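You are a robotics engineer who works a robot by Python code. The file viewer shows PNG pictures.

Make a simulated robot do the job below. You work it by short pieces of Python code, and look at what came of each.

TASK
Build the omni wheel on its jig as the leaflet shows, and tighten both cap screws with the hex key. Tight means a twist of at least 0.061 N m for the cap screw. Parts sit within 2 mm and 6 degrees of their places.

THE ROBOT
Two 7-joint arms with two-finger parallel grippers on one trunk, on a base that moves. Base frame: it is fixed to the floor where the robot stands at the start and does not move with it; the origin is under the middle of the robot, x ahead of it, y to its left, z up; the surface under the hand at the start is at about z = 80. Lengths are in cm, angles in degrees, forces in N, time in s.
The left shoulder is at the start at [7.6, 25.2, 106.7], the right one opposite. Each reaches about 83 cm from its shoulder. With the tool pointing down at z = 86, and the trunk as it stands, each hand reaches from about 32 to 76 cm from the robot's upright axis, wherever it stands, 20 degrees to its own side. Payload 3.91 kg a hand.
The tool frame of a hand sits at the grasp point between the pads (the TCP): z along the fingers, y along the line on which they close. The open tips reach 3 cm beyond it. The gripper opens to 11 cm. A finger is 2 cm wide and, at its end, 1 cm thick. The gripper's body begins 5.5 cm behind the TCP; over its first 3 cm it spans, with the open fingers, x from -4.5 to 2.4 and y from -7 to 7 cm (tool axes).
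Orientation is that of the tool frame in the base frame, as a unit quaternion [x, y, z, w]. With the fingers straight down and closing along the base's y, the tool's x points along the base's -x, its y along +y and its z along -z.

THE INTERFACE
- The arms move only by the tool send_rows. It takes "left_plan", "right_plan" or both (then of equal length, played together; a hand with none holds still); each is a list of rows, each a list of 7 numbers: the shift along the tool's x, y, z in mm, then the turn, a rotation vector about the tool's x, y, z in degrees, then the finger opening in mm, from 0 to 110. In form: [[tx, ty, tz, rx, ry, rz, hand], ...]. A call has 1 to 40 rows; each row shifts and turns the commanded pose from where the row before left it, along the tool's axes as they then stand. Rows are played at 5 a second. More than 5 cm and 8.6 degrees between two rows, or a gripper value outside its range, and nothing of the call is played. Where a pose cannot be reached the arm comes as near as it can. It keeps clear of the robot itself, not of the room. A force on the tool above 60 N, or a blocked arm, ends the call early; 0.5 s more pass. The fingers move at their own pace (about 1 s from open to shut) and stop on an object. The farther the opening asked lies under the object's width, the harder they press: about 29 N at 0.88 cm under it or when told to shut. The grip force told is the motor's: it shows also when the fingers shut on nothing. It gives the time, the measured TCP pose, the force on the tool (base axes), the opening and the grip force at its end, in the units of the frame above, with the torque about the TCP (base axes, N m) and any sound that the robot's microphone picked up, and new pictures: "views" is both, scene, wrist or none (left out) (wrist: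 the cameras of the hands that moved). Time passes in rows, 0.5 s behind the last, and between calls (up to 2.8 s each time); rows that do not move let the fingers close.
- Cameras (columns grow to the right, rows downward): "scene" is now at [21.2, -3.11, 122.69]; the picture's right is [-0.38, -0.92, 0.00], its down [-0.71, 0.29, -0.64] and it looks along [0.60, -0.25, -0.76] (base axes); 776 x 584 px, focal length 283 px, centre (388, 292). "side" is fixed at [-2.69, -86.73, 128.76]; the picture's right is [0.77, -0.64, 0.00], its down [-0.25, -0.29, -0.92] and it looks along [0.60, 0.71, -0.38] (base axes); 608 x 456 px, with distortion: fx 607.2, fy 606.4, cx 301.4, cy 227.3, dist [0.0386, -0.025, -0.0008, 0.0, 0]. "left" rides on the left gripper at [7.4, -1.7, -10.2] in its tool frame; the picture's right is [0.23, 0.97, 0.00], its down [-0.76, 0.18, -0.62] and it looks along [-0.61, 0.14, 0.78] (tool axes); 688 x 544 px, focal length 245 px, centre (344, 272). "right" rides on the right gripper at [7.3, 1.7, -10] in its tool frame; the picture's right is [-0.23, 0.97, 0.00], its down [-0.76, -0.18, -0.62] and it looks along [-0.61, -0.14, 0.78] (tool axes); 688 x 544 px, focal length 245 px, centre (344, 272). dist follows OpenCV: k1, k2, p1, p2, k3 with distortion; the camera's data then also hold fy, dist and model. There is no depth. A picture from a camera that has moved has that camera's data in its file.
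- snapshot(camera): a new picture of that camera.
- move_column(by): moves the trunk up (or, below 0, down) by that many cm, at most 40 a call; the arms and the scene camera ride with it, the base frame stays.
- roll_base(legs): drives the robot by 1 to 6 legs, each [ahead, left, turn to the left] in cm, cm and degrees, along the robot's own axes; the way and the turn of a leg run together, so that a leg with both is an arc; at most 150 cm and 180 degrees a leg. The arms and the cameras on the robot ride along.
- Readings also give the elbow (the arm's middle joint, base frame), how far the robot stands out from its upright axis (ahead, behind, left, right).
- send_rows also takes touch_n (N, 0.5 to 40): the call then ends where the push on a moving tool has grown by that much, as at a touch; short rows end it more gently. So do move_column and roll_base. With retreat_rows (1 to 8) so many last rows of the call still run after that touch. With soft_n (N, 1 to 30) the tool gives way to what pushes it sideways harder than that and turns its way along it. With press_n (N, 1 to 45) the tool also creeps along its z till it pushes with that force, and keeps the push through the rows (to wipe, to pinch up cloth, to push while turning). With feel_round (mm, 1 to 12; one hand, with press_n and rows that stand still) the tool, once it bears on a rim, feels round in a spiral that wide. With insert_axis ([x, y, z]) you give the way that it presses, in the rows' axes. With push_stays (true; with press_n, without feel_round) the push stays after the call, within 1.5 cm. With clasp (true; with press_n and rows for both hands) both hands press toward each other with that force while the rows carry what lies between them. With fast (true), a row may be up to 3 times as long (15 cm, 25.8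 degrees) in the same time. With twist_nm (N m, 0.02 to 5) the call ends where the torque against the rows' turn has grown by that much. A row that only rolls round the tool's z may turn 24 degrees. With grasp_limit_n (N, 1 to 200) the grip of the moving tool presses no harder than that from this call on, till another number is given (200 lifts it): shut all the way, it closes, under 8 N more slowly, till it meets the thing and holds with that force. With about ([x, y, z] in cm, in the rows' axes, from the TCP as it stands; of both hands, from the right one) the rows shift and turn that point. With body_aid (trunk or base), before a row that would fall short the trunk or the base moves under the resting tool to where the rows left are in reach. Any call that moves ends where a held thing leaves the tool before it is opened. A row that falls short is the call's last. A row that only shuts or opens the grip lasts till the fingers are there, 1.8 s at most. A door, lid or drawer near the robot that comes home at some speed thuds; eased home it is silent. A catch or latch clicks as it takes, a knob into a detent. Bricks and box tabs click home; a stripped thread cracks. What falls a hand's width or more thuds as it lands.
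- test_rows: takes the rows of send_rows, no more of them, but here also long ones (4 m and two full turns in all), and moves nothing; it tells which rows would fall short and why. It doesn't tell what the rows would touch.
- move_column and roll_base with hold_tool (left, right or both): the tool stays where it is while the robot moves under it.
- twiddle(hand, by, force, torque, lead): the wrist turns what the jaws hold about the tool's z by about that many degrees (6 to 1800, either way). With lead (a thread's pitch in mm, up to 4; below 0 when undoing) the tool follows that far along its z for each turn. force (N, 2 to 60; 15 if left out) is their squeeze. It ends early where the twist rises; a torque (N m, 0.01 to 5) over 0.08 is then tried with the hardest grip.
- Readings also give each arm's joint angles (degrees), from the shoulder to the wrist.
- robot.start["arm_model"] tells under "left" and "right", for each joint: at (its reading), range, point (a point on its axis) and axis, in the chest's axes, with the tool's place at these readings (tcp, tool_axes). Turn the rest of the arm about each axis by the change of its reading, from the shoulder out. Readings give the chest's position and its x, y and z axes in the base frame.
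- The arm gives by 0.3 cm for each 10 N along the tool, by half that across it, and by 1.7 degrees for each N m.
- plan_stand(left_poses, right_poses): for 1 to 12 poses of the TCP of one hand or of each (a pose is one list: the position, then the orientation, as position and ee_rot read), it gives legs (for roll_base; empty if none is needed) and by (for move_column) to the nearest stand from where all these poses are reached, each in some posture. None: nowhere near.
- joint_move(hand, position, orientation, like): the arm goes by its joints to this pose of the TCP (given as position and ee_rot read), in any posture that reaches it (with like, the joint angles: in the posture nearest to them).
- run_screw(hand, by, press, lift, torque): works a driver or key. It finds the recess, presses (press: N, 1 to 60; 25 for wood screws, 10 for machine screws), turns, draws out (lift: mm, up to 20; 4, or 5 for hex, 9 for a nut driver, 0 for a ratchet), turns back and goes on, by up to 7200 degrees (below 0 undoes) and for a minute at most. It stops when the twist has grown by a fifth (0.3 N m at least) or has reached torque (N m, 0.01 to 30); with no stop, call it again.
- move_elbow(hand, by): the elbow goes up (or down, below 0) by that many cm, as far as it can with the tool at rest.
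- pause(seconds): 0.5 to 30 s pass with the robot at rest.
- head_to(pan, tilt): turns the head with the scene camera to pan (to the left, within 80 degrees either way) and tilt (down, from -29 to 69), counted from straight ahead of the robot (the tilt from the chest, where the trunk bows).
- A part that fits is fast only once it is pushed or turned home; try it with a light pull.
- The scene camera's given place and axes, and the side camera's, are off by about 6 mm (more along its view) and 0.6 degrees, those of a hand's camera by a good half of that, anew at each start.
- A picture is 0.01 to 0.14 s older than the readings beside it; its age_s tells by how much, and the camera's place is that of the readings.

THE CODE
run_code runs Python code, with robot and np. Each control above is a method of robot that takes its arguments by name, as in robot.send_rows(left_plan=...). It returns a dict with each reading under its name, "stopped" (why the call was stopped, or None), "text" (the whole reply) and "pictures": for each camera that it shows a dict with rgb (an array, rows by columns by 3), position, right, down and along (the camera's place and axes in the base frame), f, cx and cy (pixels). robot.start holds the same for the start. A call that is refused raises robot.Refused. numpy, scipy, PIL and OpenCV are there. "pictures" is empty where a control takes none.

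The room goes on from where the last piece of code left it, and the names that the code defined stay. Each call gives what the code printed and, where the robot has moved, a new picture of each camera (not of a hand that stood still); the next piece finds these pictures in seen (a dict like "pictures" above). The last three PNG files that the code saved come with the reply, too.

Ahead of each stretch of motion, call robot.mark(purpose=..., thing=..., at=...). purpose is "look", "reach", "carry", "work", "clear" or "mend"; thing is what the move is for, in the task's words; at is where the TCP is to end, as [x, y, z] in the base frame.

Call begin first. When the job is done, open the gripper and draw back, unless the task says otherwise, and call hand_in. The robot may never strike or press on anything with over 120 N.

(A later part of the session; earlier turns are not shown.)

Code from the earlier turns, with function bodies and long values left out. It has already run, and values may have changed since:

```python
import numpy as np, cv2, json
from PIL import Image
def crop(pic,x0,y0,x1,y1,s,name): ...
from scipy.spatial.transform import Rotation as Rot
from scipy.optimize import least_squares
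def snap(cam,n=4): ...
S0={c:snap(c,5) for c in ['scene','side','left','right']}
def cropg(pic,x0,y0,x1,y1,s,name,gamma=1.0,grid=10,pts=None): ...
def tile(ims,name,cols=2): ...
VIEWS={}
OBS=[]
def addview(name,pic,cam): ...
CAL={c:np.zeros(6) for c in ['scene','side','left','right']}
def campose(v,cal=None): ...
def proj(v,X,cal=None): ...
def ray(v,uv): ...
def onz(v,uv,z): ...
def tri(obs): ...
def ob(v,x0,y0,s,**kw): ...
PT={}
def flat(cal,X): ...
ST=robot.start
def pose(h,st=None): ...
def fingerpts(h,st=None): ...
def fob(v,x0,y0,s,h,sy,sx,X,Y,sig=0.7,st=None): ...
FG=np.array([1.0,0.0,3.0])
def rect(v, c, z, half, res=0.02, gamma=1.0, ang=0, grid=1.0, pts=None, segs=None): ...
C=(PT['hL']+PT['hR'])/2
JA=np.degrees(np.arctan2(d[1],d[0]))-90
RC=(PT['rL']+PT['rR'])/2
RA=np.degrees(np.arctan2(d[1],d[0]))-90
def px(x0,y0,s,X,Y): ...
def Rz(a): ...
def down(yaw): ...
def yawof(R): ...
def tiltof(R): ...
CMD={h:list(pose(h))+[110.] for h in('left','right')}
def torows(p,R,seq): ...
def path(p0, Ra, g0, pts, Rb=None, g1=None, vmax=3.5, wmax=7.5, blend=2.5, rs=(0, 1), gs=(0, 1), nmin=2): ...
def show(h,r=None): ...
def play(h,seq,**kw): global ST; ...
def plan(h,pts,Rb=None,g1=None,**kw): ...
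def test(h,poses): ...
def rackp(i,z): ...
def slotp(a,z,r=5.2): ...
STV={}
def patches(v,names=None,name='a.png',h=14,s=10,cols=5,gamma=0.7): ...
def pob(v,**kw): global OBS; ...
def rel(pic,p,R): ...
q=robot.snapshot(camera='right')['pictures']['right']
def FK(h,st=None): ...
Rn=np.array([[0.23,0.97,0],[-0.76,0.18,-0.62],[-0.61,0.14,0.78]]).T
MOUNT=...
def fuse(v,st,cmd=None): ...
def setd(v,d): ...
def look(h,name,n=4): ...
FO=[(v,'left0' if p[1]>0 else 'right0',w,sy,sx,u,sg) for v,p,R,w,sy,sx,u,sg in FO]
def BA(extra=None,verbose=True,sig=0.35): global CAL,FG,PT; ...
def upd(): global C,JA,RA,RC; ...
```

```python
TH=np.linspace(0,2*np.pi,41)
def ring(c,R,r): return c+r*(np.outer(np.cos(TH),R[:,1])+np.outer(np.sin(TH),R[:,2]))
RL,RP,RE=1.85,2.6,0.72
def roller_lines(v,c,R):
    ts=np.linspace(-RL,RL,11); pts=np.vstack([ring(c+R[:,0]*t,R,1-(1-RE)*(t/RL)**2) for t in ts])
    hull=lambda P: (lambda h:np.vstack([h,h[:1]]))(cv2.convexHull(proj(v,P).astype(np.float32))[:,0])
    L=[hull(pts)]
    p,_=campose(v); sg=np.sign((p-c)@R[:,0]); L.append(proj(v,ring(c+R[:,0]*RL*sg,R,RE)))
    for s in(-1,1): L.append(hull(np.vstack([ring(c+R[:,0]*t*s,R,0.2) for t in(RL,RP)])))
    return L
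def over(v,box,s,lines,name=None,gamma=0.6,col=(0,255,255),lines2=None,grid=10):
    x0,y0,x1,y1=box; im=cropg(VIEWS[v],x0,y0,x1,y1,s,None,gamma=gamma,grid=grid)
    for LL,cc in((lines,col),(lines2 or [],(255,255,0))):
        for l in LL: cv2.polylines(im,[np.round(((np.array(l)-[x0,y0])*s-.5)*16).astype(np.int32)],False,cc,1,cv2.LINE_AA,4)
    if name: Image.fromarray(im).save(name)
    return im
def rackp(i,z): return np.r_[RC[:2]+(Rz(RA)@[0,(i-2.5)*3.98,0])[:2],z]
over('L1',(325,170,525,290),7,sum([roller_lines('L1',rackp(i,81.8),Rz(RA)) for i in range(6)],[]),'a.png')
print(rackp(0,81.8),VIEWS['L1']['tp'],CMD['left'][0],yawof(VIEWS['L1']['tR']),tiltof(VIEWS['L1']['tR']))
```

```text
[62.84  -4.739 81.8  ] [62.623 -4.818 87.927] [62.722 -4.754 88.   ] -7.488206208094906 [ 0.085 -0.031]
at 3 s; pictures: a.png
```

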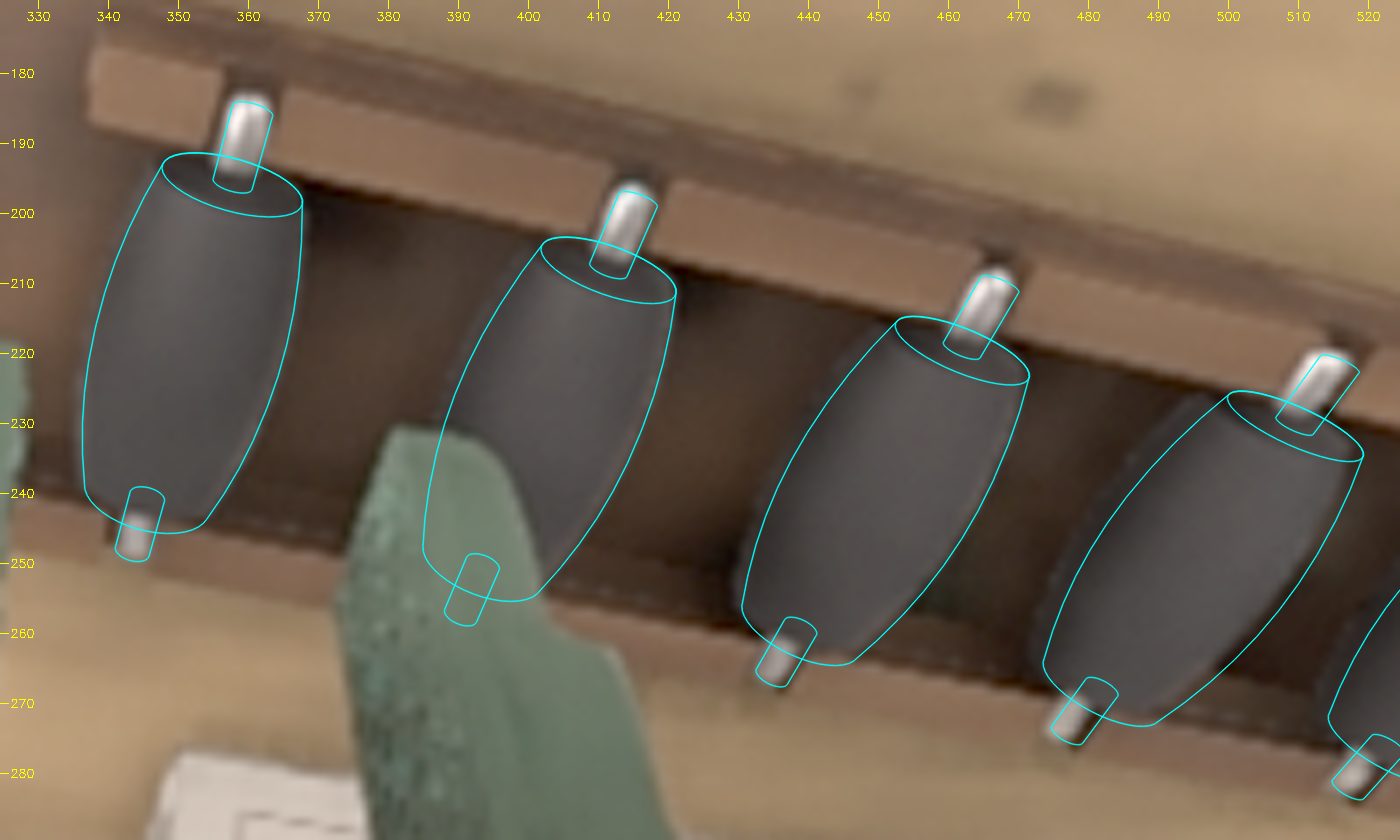

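```python
def off(v): return VIEWS[v]['cmd'][0]-VIEWS[v]['tp']
def grip(seq,g,n=1): return seq+[(seq[-1][0],seq[-1][1],g)]*n
g=rackp(0,84.2)+off('L1')+[-0.02,-0.02,0]
seq=plan('left',[g+[0,0,2],g],down(RA+0.1),32,vmax=1.5)
r=play('left',grip(seq,0,2),grasp_limit_n=12)
p=look('left','L2')
over('L2',(290,160,430,300),8,sum([roller_lines('L2',rackp(i,81.75),Rz(RA)) for i in range(2)],[]),'a.png')
print(VIEWS['L2']['tp'],off('L2')); patches('L2',name='b.png')
```

```text
left t 5.2 pos [62.91 -4.67 84.23] cmd [62.92 -4.7  84.27] yaw -7.11/-7.21 tilt [ 0.11 -0.01] w 1.96 gf 10.2 F [-0.3, -1.5, 1.0] T [-0.01, 0.0, -0.01] stop None
   | left_mean force: [0.25, -0.36, -0.73]
   | right_mean force: [-0.27, -0.3, -0.01]
   | left joints allow a turn about the tool's z of: [30.0, -310.0]
[62.885 -4.708 84.286] [ 0.033  0.013 -0.012]
at 5 s; pictures: scene, left, side, a.png, b.png
```

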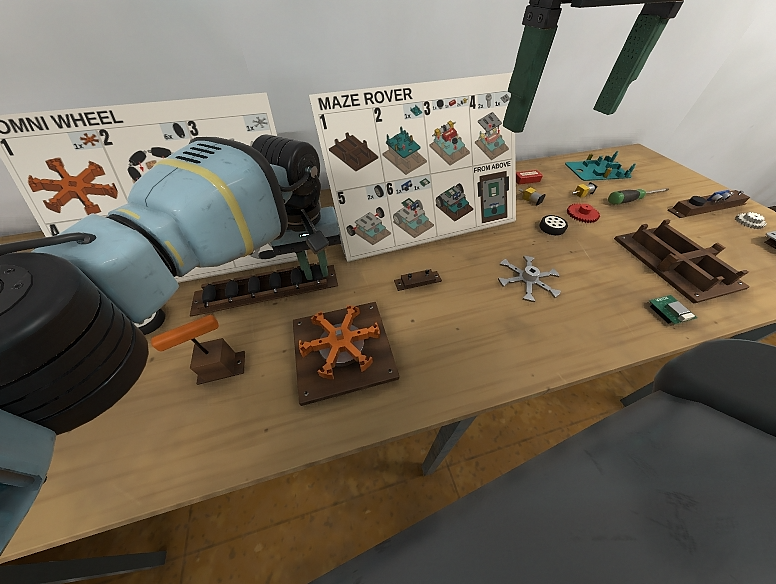

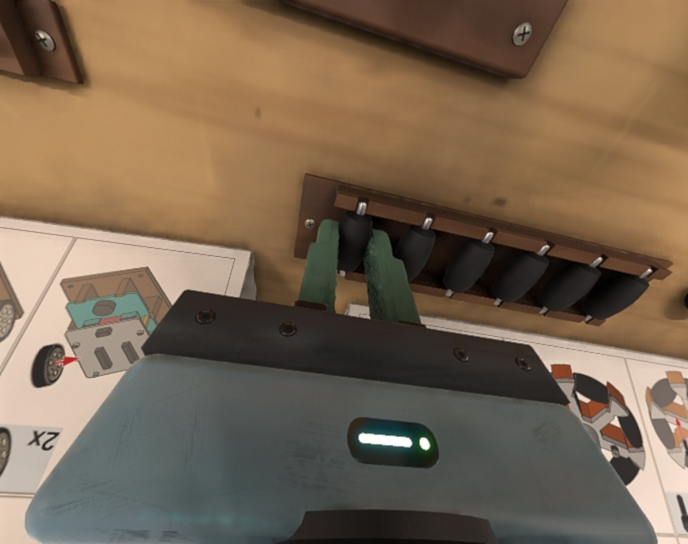

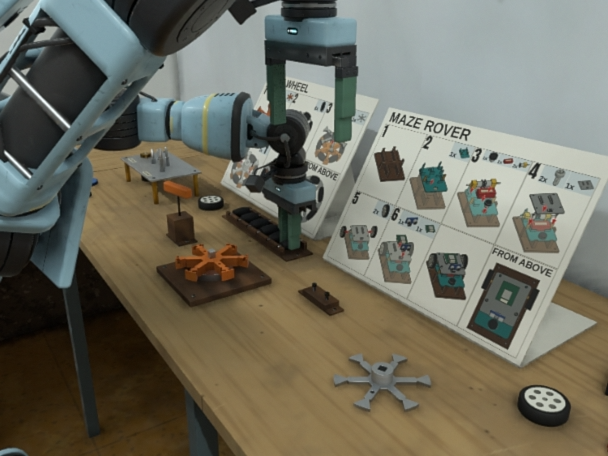

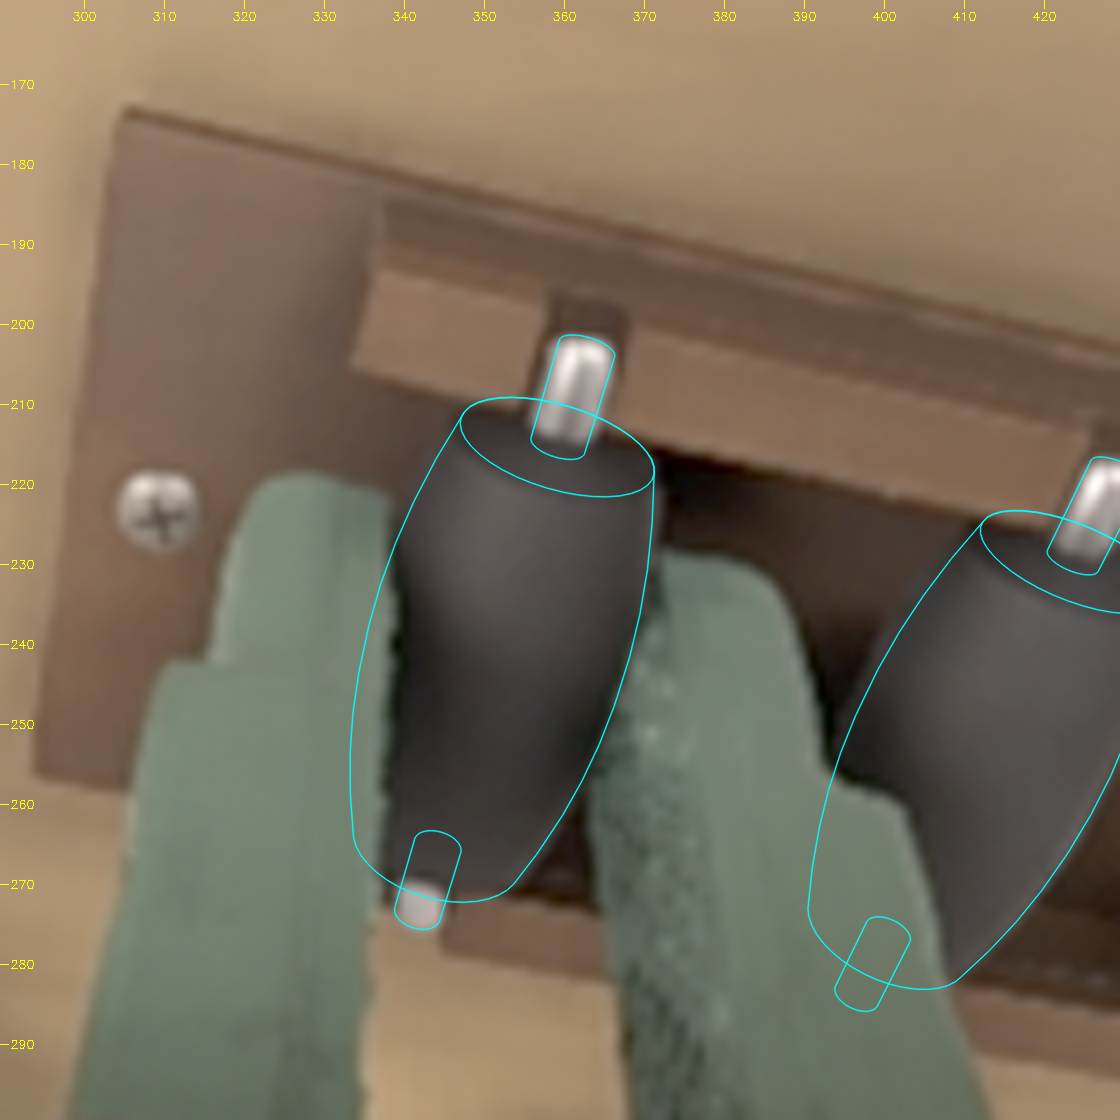

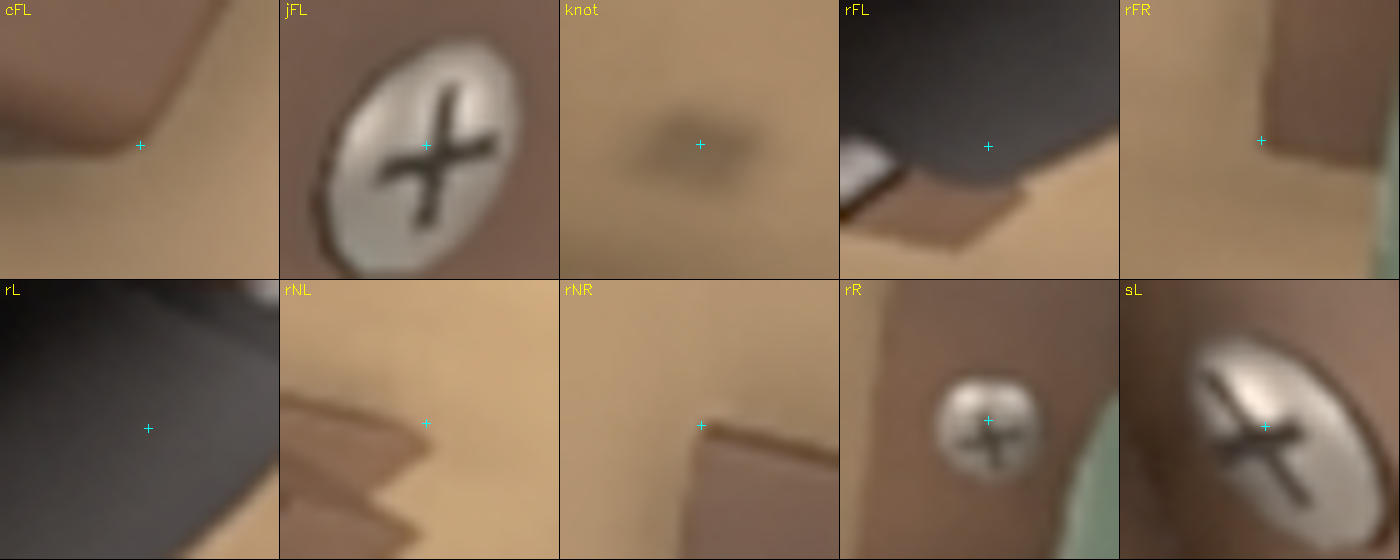

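```python
OBS=[o for o in OBS if not(o[0]=='L1' and o[1]=='rFL')]
pob('L2',jFL=(437,160),knot=(700,150),rFR=(1263,151),rNL=(432,437),rNR=(703,428),rR=(988,436),sL=(1254,442))
HOLD=(rackp(0,81.75)-VIEWS['L2']['tp'])@VIEWS['L2']['tR']; print(HOLD)
robot.mark(purpose='carry',thing='first roller',at=slotp(300,86.2).round(2).tolist())
c=CMD['left'][0]
r=play('left',plan('left',[np.r_[c[:2],89.8],slotp(300,89.8),slotp(300,87.6)],down(JA+30),0,vmax=3,rs=(.15,.85)))
p=look('left','L3'); patches('L3',name='b.png')
```

```text
[ 0.047 -0.036  2.536]
left t 7.4 pos [47.67 -9.4  87.46] cmd [47.8 -9.4 87.6] yaw 22.84/22.75 tilt [0.09 0.14] w 1.96 gf 10.2 F [0.4, -0.1, 0.0] T [0.01, -0.01, -0.01] stop None
   | left joints allow a turn about the tool's z of: [90.0, -250.0]
at 7 s; pictures: scene, left, side, b.png
```

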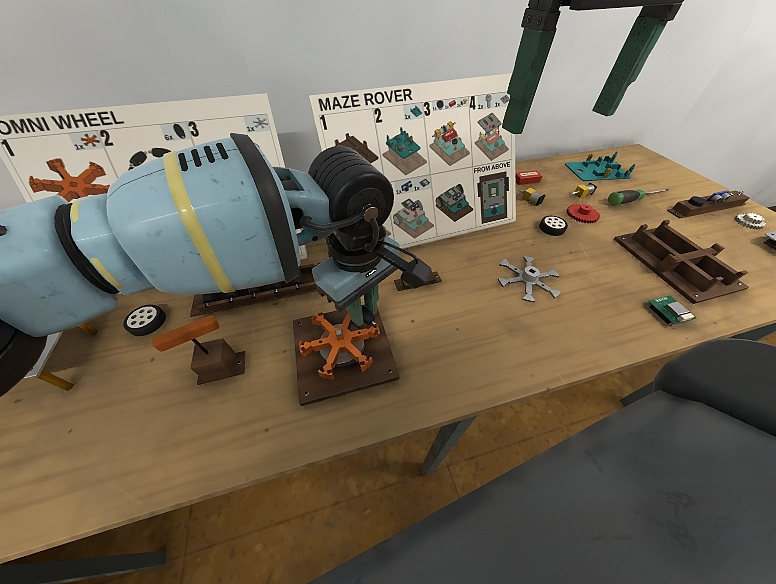

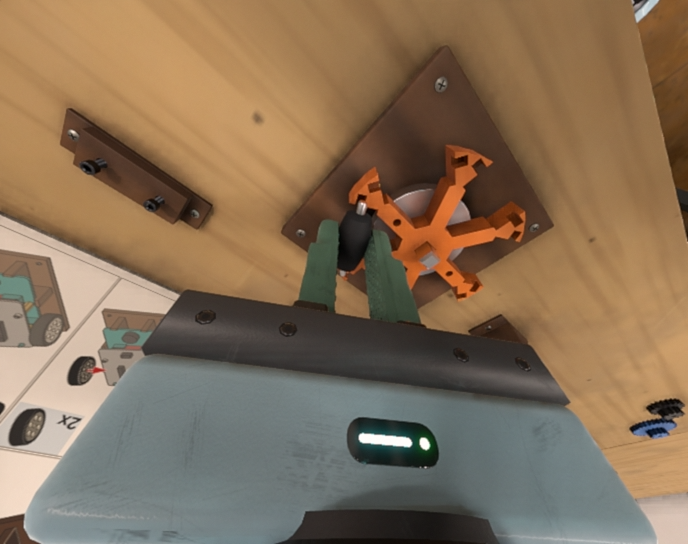

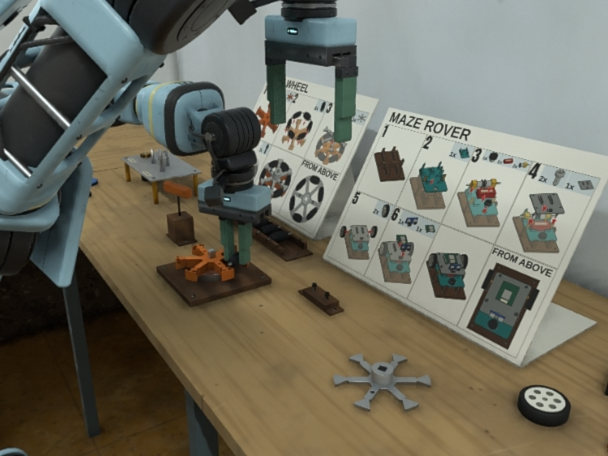

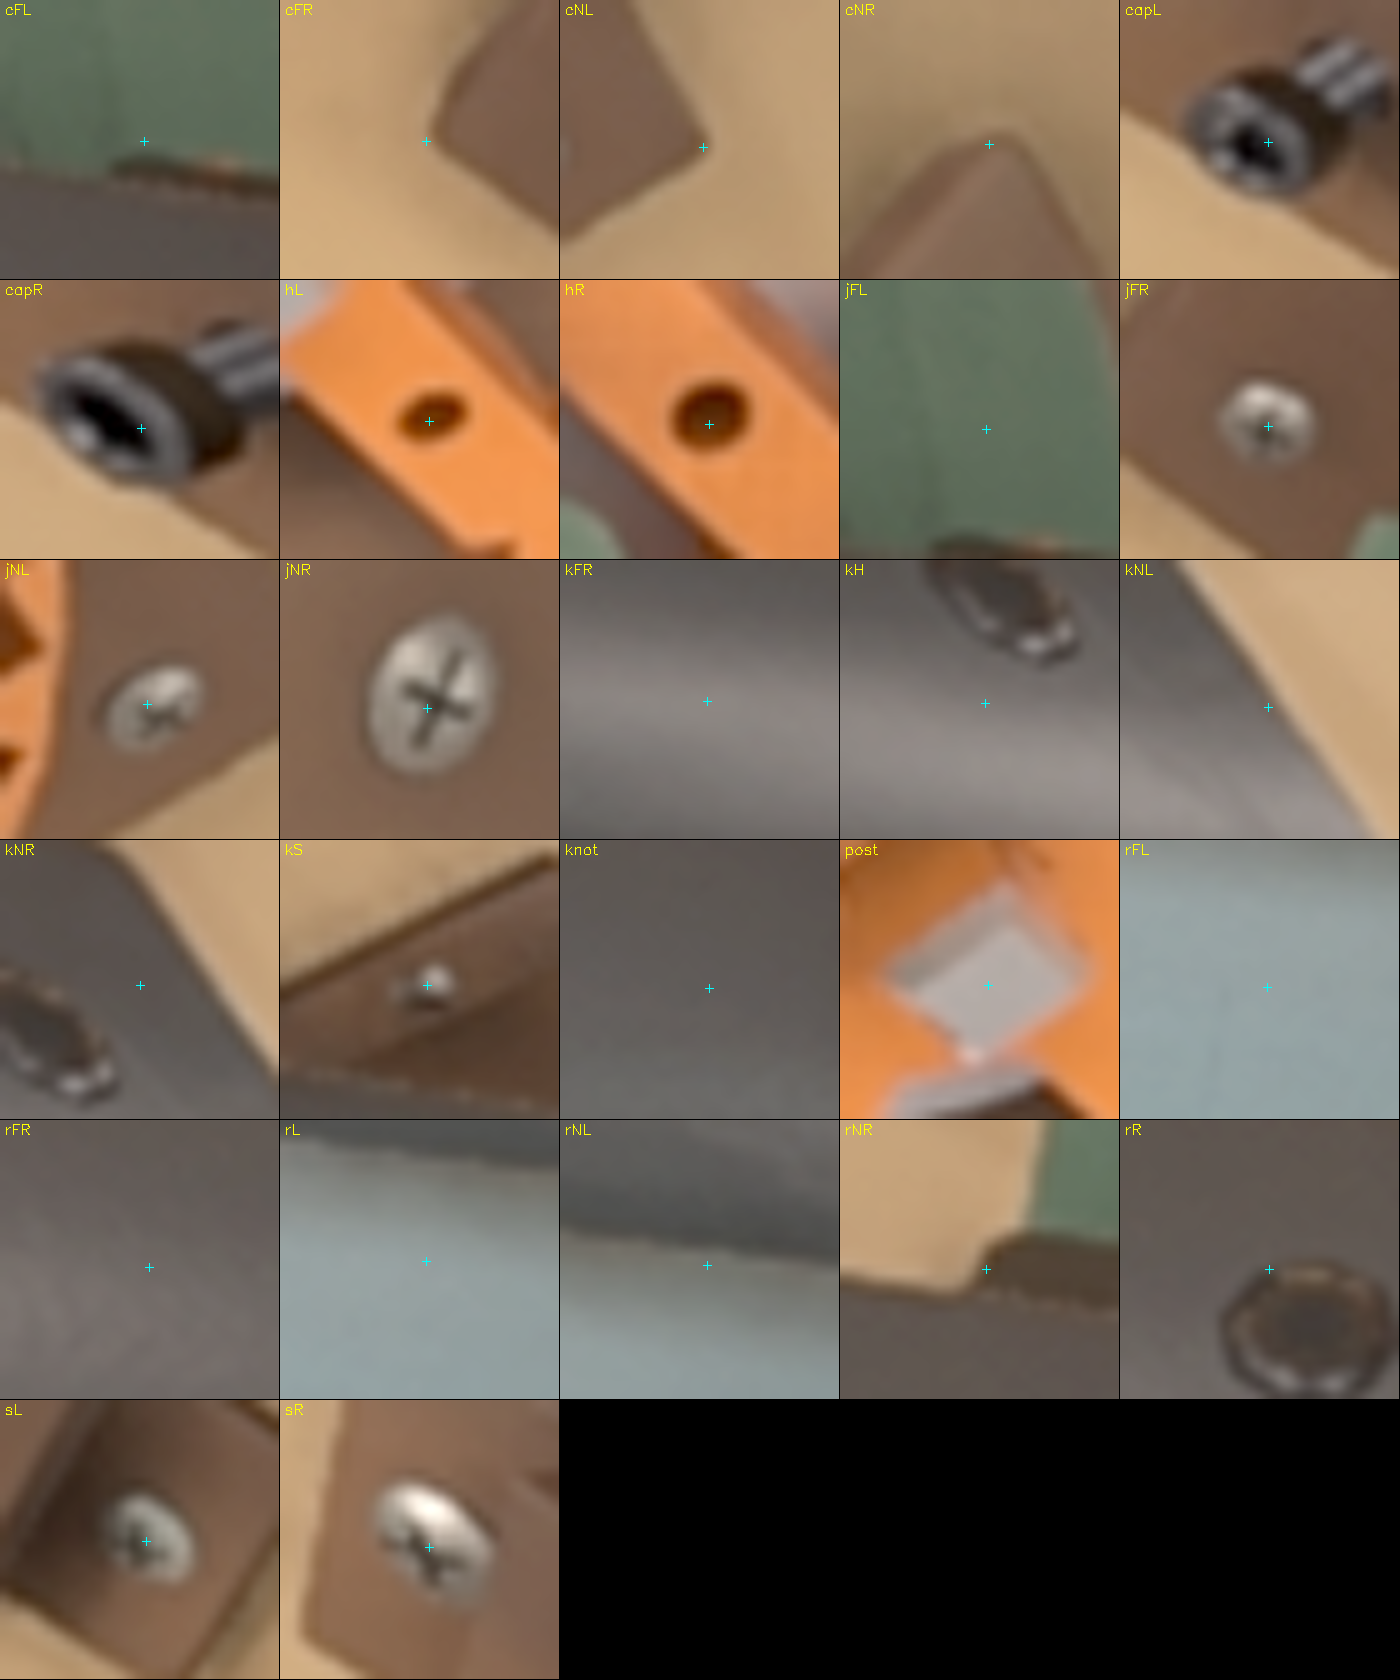

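```python
pob('L3',hL=(432,417),hR=(710,416),jFR=(1266,431),jNL=(159,716),jNR=(437,699),kS=(428,995),post=(990,989),sL=(140,1549),sR=(421,1554),cFR=(430,144),cNL=(712,147),cNR=(1003,138))
s=BA(flat); upd(); print(PT['post'],np.linalg.norm(PT['hL']-PT['hR']),np.degrees(np.arctan2(*(PT['hL']-PT['hR'])[1::-1]))-90)
SR=5.2;SW=0.25
def J(a,r,t,z=None): return np.r_[C[:2]+(Rz(JA+a)@[r,t,0])[:2],C[2] if z is None else z]
def slot_polys():
    return [np.array([J(a,SR-SW,s*2.0),J(a,SR-SW,s*2.72),J(a,SR+SW,s*2.72),J(a,SR+SW,s*2.0)]) for a in range(0,360,60) for s in(-1,1)]
HOLD=(rackp(0,81.75)-VIEWS['L2']['tp'])@VIEWS['L2']['tR']; print(HOLD)
V=VIEWS['L3']
over('L3',(320,135,535,305),6.5,roller_lines('L3',V['tp']+V['tR']@HOLD,V['tR']),'a.png',gamma=0.8,lines2=[proj('L3',q) for q in slot_polys()])
Image.fromarray(rect('L3',C,C[2],7,res=0.01,ang=JA,segs=[(q[i],q[i+1]) for q in slot_polys() for i in range(3)])).save('b.png')
```

```text
scene [-0.6   0.18  0.84 -0.12  0.01  0.36] +- [0.1  0.09 0.08 0.11 0.1  0.08]
side [-0.19  0.31 -0.24 -0.03 -0.13  0.02] +- [0.17 0.17 0.2  0.09 0.1  0.1 ]
left [-0.52 -0.2  -0.55  0.03 -0.11 -0.09] +- [0.04 0.05 0.07 0.11 0.09 0.09]
right [-0.14 -0.02 -0.93  0.1  -0.04  0.42] +- [0.04 0.06 0.08 0.12 0.11 0.1 ]
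FG [0.957 0.075 3.006] finger rms 0.54 post sd [0.047 0.045 0.091]
scene0 30 rms 0.19 worst kH 0.5 []
left0 23 rms 0.21 worst sR 0.77 [ 0.01 -0.01  0.04  0.02 -0.01  0.  ]
right0 26 rms 0.17 worst kH 0.4 [ 0.02  0.02  0.02  0.02 -0.   -0.  ]
side0 24 rms 0.27 worst kNR 1.17 []
L1 8 rms 0.23 worst cFL 0.49 [-0.03 -0.01  0.01 -0.03  0.03  0.  ]
L2 7 rms 0.18 worst rNR 0.36 [-0.04 -0.01 -0.03  0.01 -0.01  0.01]
L3 12 rms 0.3 worst jNL 0.69 [ 0.03  0.   -0.03 -0.01 -0.   -0.01]
C [45.791 -4.621 83.933] -7.260991405622022 RC [64.107  5.123 80.476] -7.250497130667654
[45.798 -4.633 85.221] 6.000583268874222 -7.3108821065698635
[-0.    -0.031  2.508]
at 7 s; pictures: a.png, b.png
```

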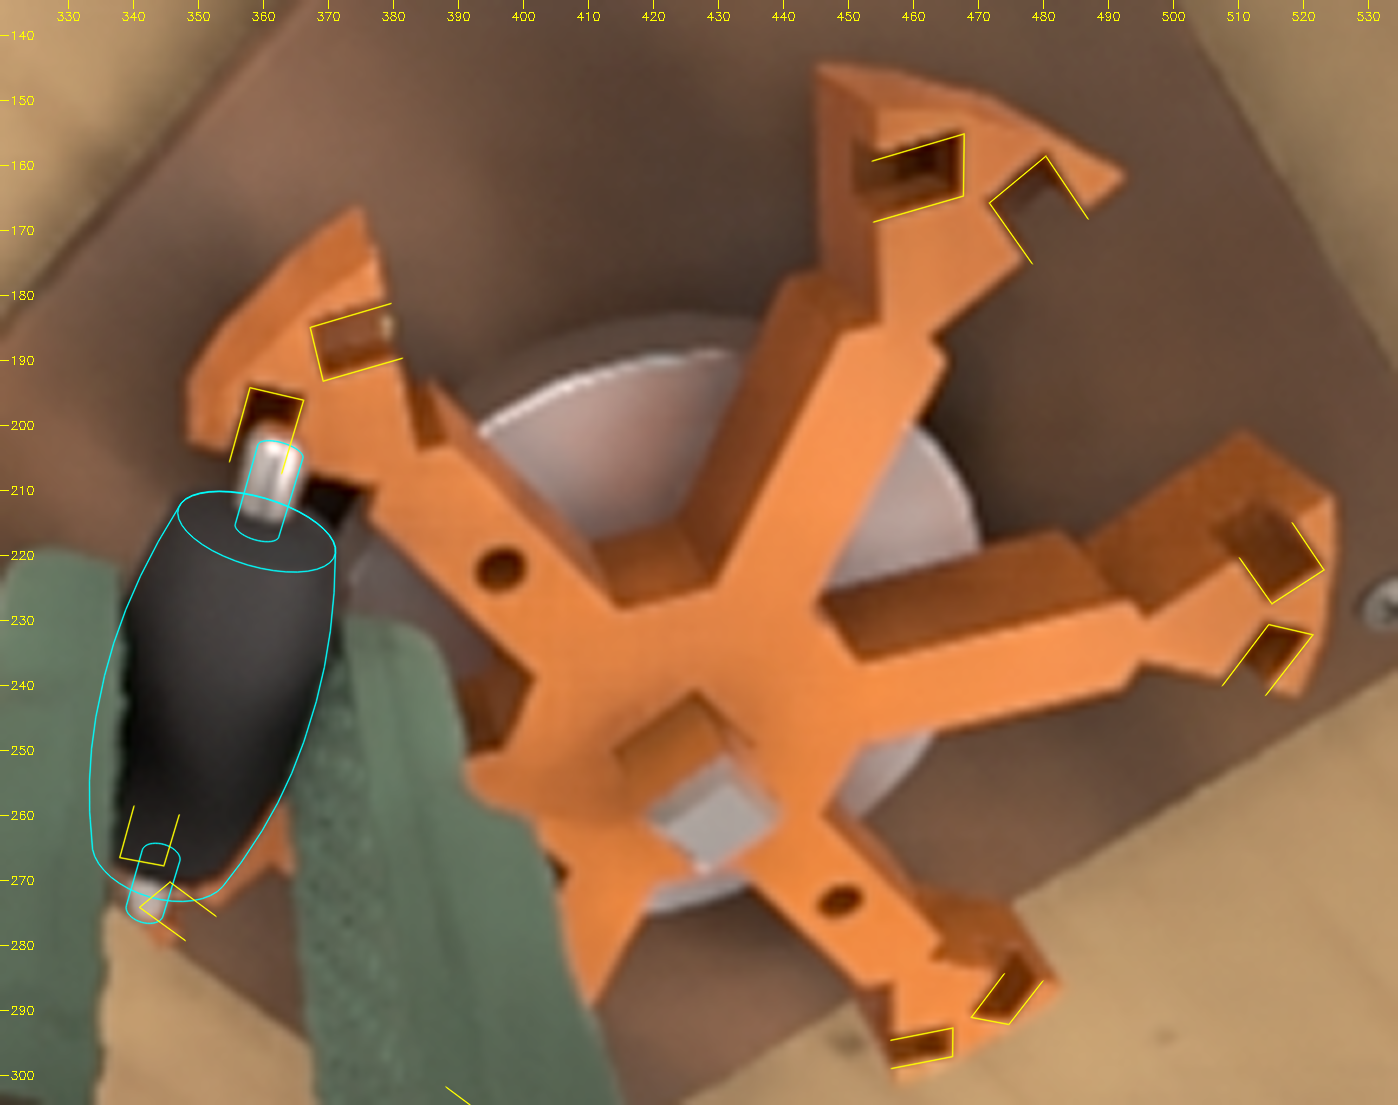

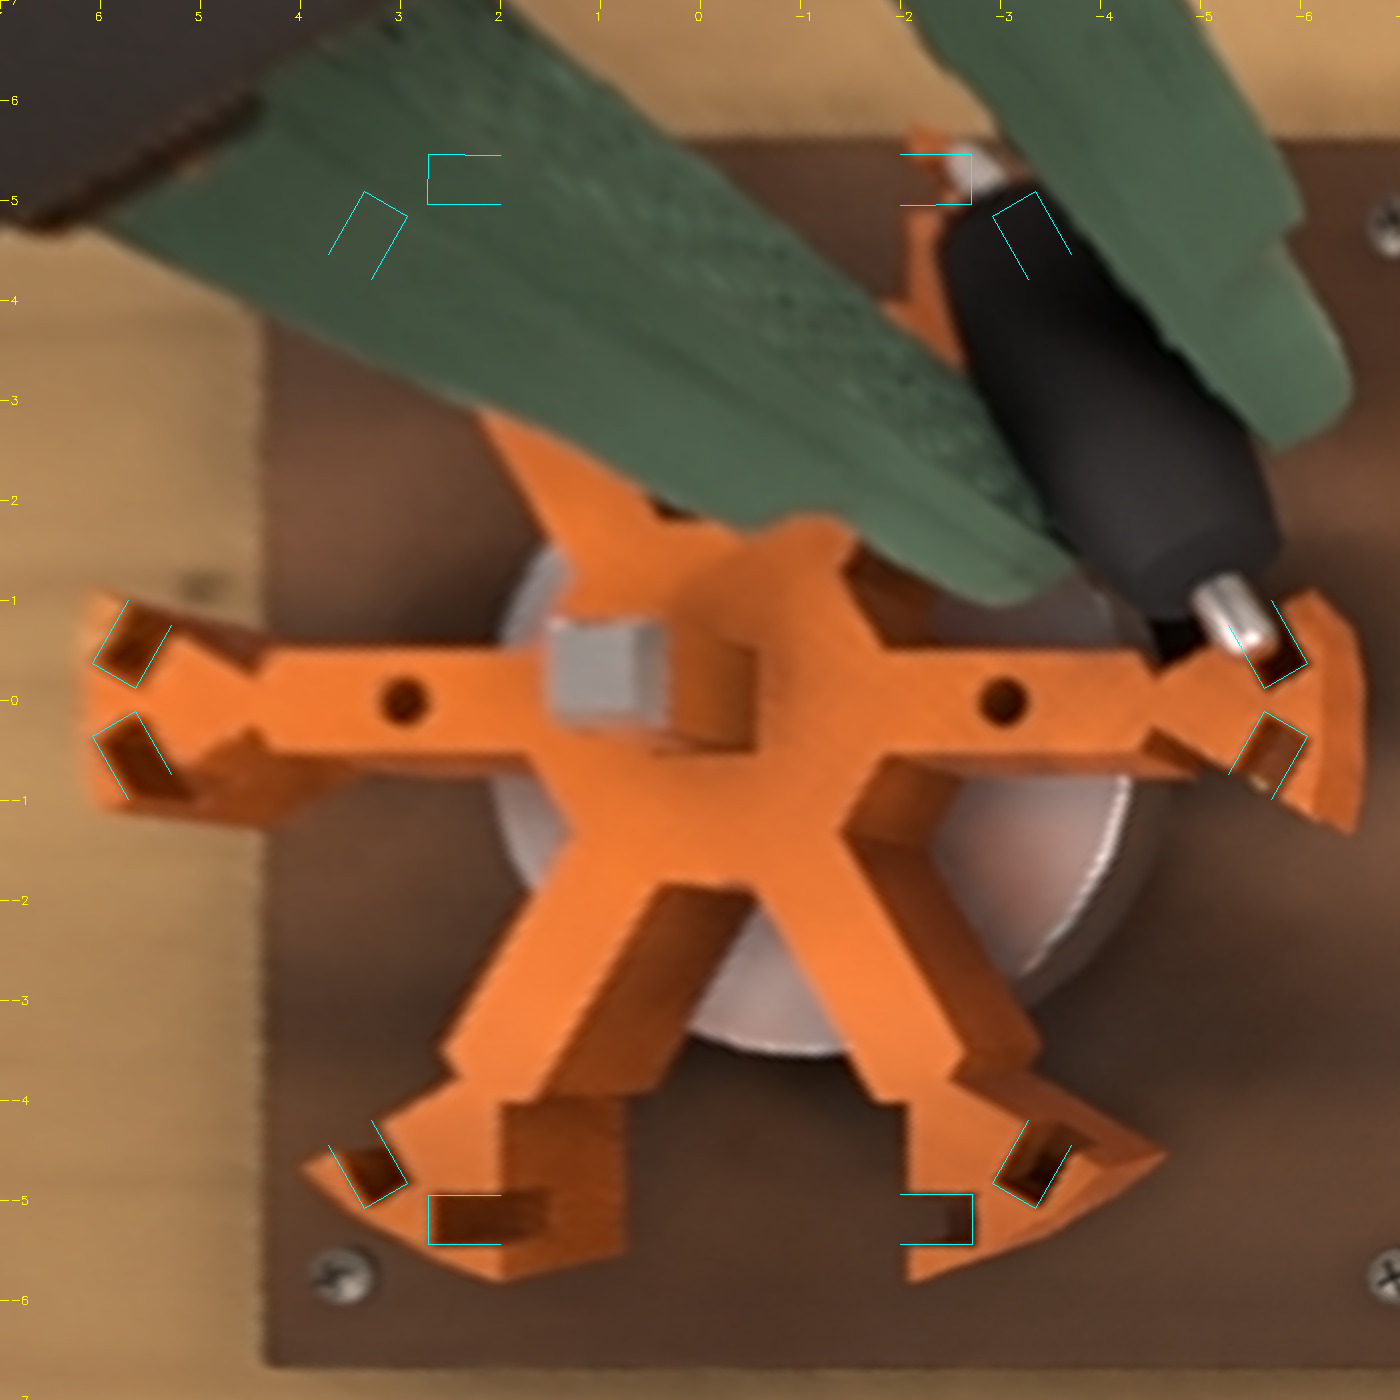

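```python
HOLD=np.array([0.05,-0.015,2.56])
for v in ['L1','L2','L3']: print(v,off(v),yawof(VIEWS[v]['cmd'][1])-yawof(VIEWS[v]['tR']),tiltof(VIEWS[v]['tR']))
def held(v,H=None): return VIEWS[v]['tp']+VIEWS[v]['tR']@(HOLD if H is None else H)
def slot_err(v,a):
    e=held(v)-slotp(a,C[2]); print('radial,tang,height',(e@Rz(JA+a)).round(3),'yaw',round((yawof(VIEWS[v]['tR'])-JA-a)%180-90,2)); return e
e=slot_err('L3',300)
tgt=CMD['left'][0]-e+[0,0,0.4]
r=play('left',plan('left',[tgt],vmax=0.6))
p=look('left','L4')
def track(v,ref,names=None,half=0.7,res=0.025,thr=0.8,verbose=True):
    # match planar patches of known points between a reference view and a new one
    out={}
    for vv,k,u in OBS:
        if vv not in ref or k not in PT or (names and k not in names): continue
        q=proj(v,PT[k]); pc,Rc=campose(v); H,W=VIEWS[v]['rgb'].shape[:2]
        if (PT[k]-pc)@Rc[:,2]<1 or not(12<q[0]<W-12 and 12<q[1]<H-12): continue
        X=onz(vv,u,PT[k][2]); hf=0.45 if k in('hL','hR','post') else half
        a=rect(vv,X,X[2],hf,res,grid=0); b=rect(v,X,X[2],hf+0.4,res,grid=0)
        m=cv2.matchTemplate(b,a,cv2.TM_CCOEFF_NORMED); _,mx,_,(j,i)=cv2.minMaxLoc(m)
        if mx<thr or not(0<i<m.shape[0]-1 and 0<j<m.shape[1]-1): continue
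        sp=lambda l,c,r:0.5*(l-r)/(l-2*c+r)
        di=i+sp(*m[i-1:i+2,j])-0.4/res; dj=j+sp(*m[i,j-1:j+2])-0.4/res
        if k not in out or mx>out[k][1]: out[k]=(proj(v,X-[di*res,dj*res,0]),mx)
    if verbose: print({k:round(m,2) for k,(u,m) in out.items()})
    return {k:u for k,(u,m) in out.items()}
def pnp(v,obs,add=True):
    global OBS
    ks=list(obs); X=np.array([PT[k] for k in ks]); U=np.array([obs[k] for k in ks]); w=np.array([0.2 if k in('hL','hR') else 0.45 for k in ks])[:,None]
    def res(d): setd(v,d); return np.r_[((proj(v,X)-U)/w).ravel(),d/np.array([.06,.06,.06,.08,.08,.08])]
    s=least_squares(res,np.zeros(6),loss='soft_l1',f_scale=2); setd(v,s.x); e=proj(v,X)-U
    print(v,'d',s.x.round(3),'err',dict(zip(ks,np.linalg.norm(e,axis=1).round(2).tolist())),'off',off(v))
    if add: OBS=[o for o in OBS if not(o[0]==v and o[1] in ks)]+[(v,k,obs[k]) for k,ee in zip(ks,e) if np.linalg.norm(ee)<1.5]
GOOD=['hL','hR','jFL','jFR','jNL','jNR','sL','sR','rR','rL','kS','knot']
pnp('L4',track('L4',['L3'],GOOD)); e=slot_err('L4',300)
def rolcheck(v,name='a.png'): over(v,(315,180,405,290),10,roller_lines(v,held(v),VIEWS[v]['tR']),name,gamma=0.7,lines2=[proj(v,q) for q in slot_polys()])
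rolcheck('L4')
```

```text
L1 [0.092 0.06  0.038] 0.09048241787397071 [ 0.081 -0.025]
L2 [0.069 0.02  0.015] -0.13272874747804675 [ 0.124 -0.026]
L3 [ 0.018 -0.022  0.171] -0.05438065856039742 [0.072 0.065]
radial,tang,height [-0.027 -0.051  0.937] yaw 0.07
left t 8.1 pos [47.81 -9.34 86.96] cmd [47.86 -9.41 87.06] yaw 22.73/22.75 tilt [0.11 0.02] w 1.96 gf 10.2 F [-0.8, 0.0, -0.6] T [0.0, -0.01, 0.02] stop None
   | left joints allow a turn about the tool's z of: [90.0, -250.0]
{'hL': 1.0, 'hR': 0.99, 'jFR': 0.98, 'jNL': 0.98, 'jNR': 0.97, 'kS': 0.95, 'sL': 0.98, 'sR': 0.99}
L4 d [-0.019  0.019  0.03  -0.004  0.04  -0.042] err {'hL': 0.3, 'hR': 0.25, 'jFR': 0.34, 'jNL': 1.09, 'jNR': 0.46, 'kS': 0.58, 'sL': 0.47, 'sR': 0.5} off [ 0.075 -0.052  0.098]
radial,tang,height [-0.05  -0.043  0.473] yaw -0.06
at 8 s; pictures: scene, left, side, a.png
```

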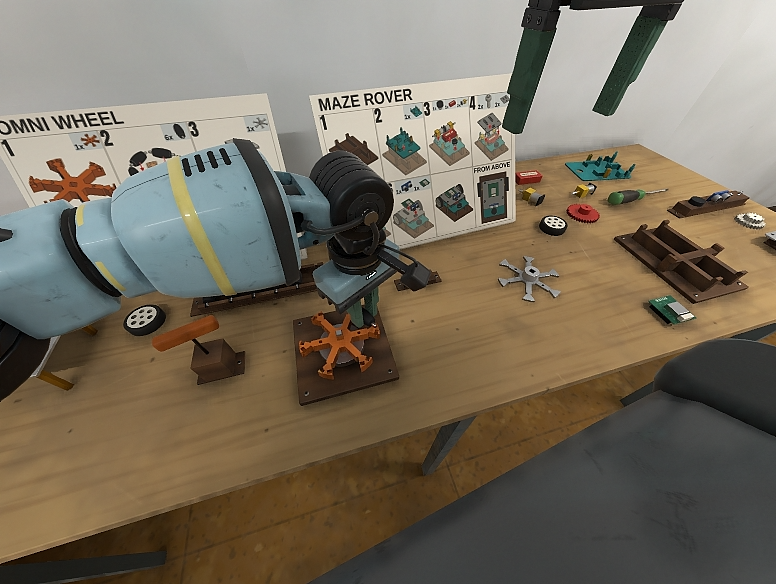

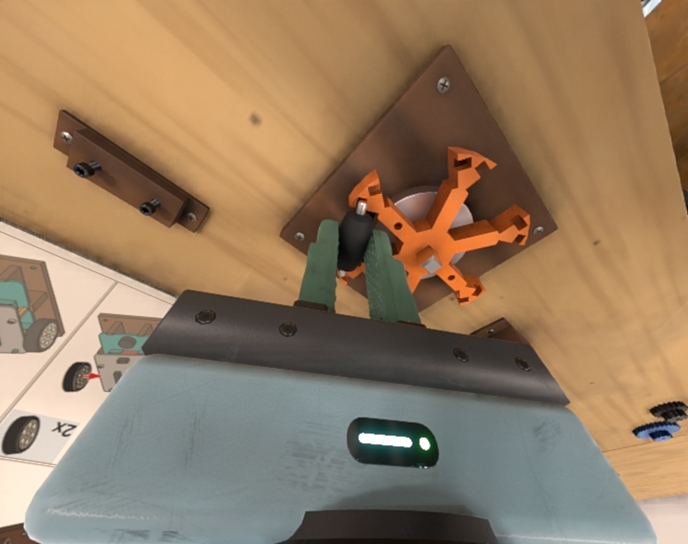

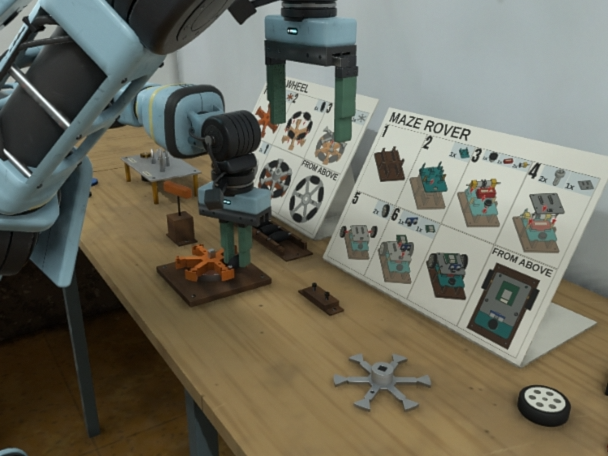

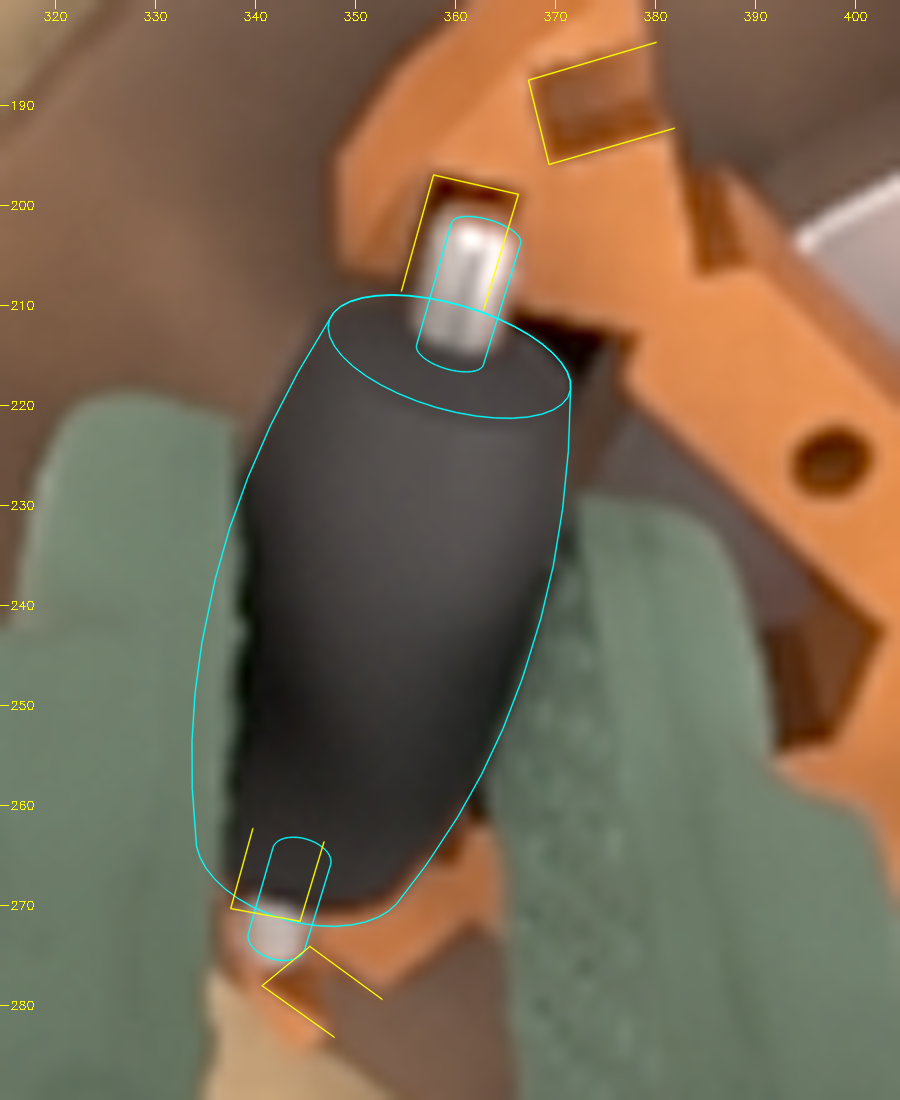

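```python
HOLD=np.array([0.06,-0.035,2.56]); e=slot_err('L4',300)
c=CMD['left'][0]-e
seq=[(c+[0,0,z],CMD['left'][1],0) for z in (0.35,0.2,0.05,-0.1,-0.2,-0.3,-0.38)]
r=play('left',seq,touch_n=3)
p=look('left','L5'); pnp('L5',track('L5',['L3'],GOOD)); e=slot_err('L5',300); rolcheck('L5')
```

```text
radial,tang,height [-0.03  -0.053  0.473] yaw -0.06
left t 9.7 pos [47.79 -9.28 86.27] cmd [47.92 -9.42 86.21] yaw 22.73/22.75 tilt [0.11 0.02] w 1.96 gf 10.6 F [0.3, 0.5, 0.3] T [-0.01, 0.01, 0.01] stop None
   | left joints allow a turn about the tool's z of: [90.0, -250.0]
{'hL': 0.99, 'hR': 0.99, 'jFR': 0.98, 'jNL': 0.89, 'jNR': 0.97, 'kS': 0.9, 'sL': 0.98, 'sR': 0.99}
L5 d [-0.042  0.004 -0.034 -0.027 -0.036 -0.083] err {'hL': 0.58, 'hR': 0.47, 'jFR': 0.09, 'jNL': 0.88, 'jNR': 0.55, 'kS': 0.39, 'sL': 0.26, 'sR': 0.21} off [ 0.054 -0.07   0.017]
radial,tang,height [-0.006  0.027 -0.299] yaw -0.07
at 10 s; pictures: scene, left, side, a.png
```

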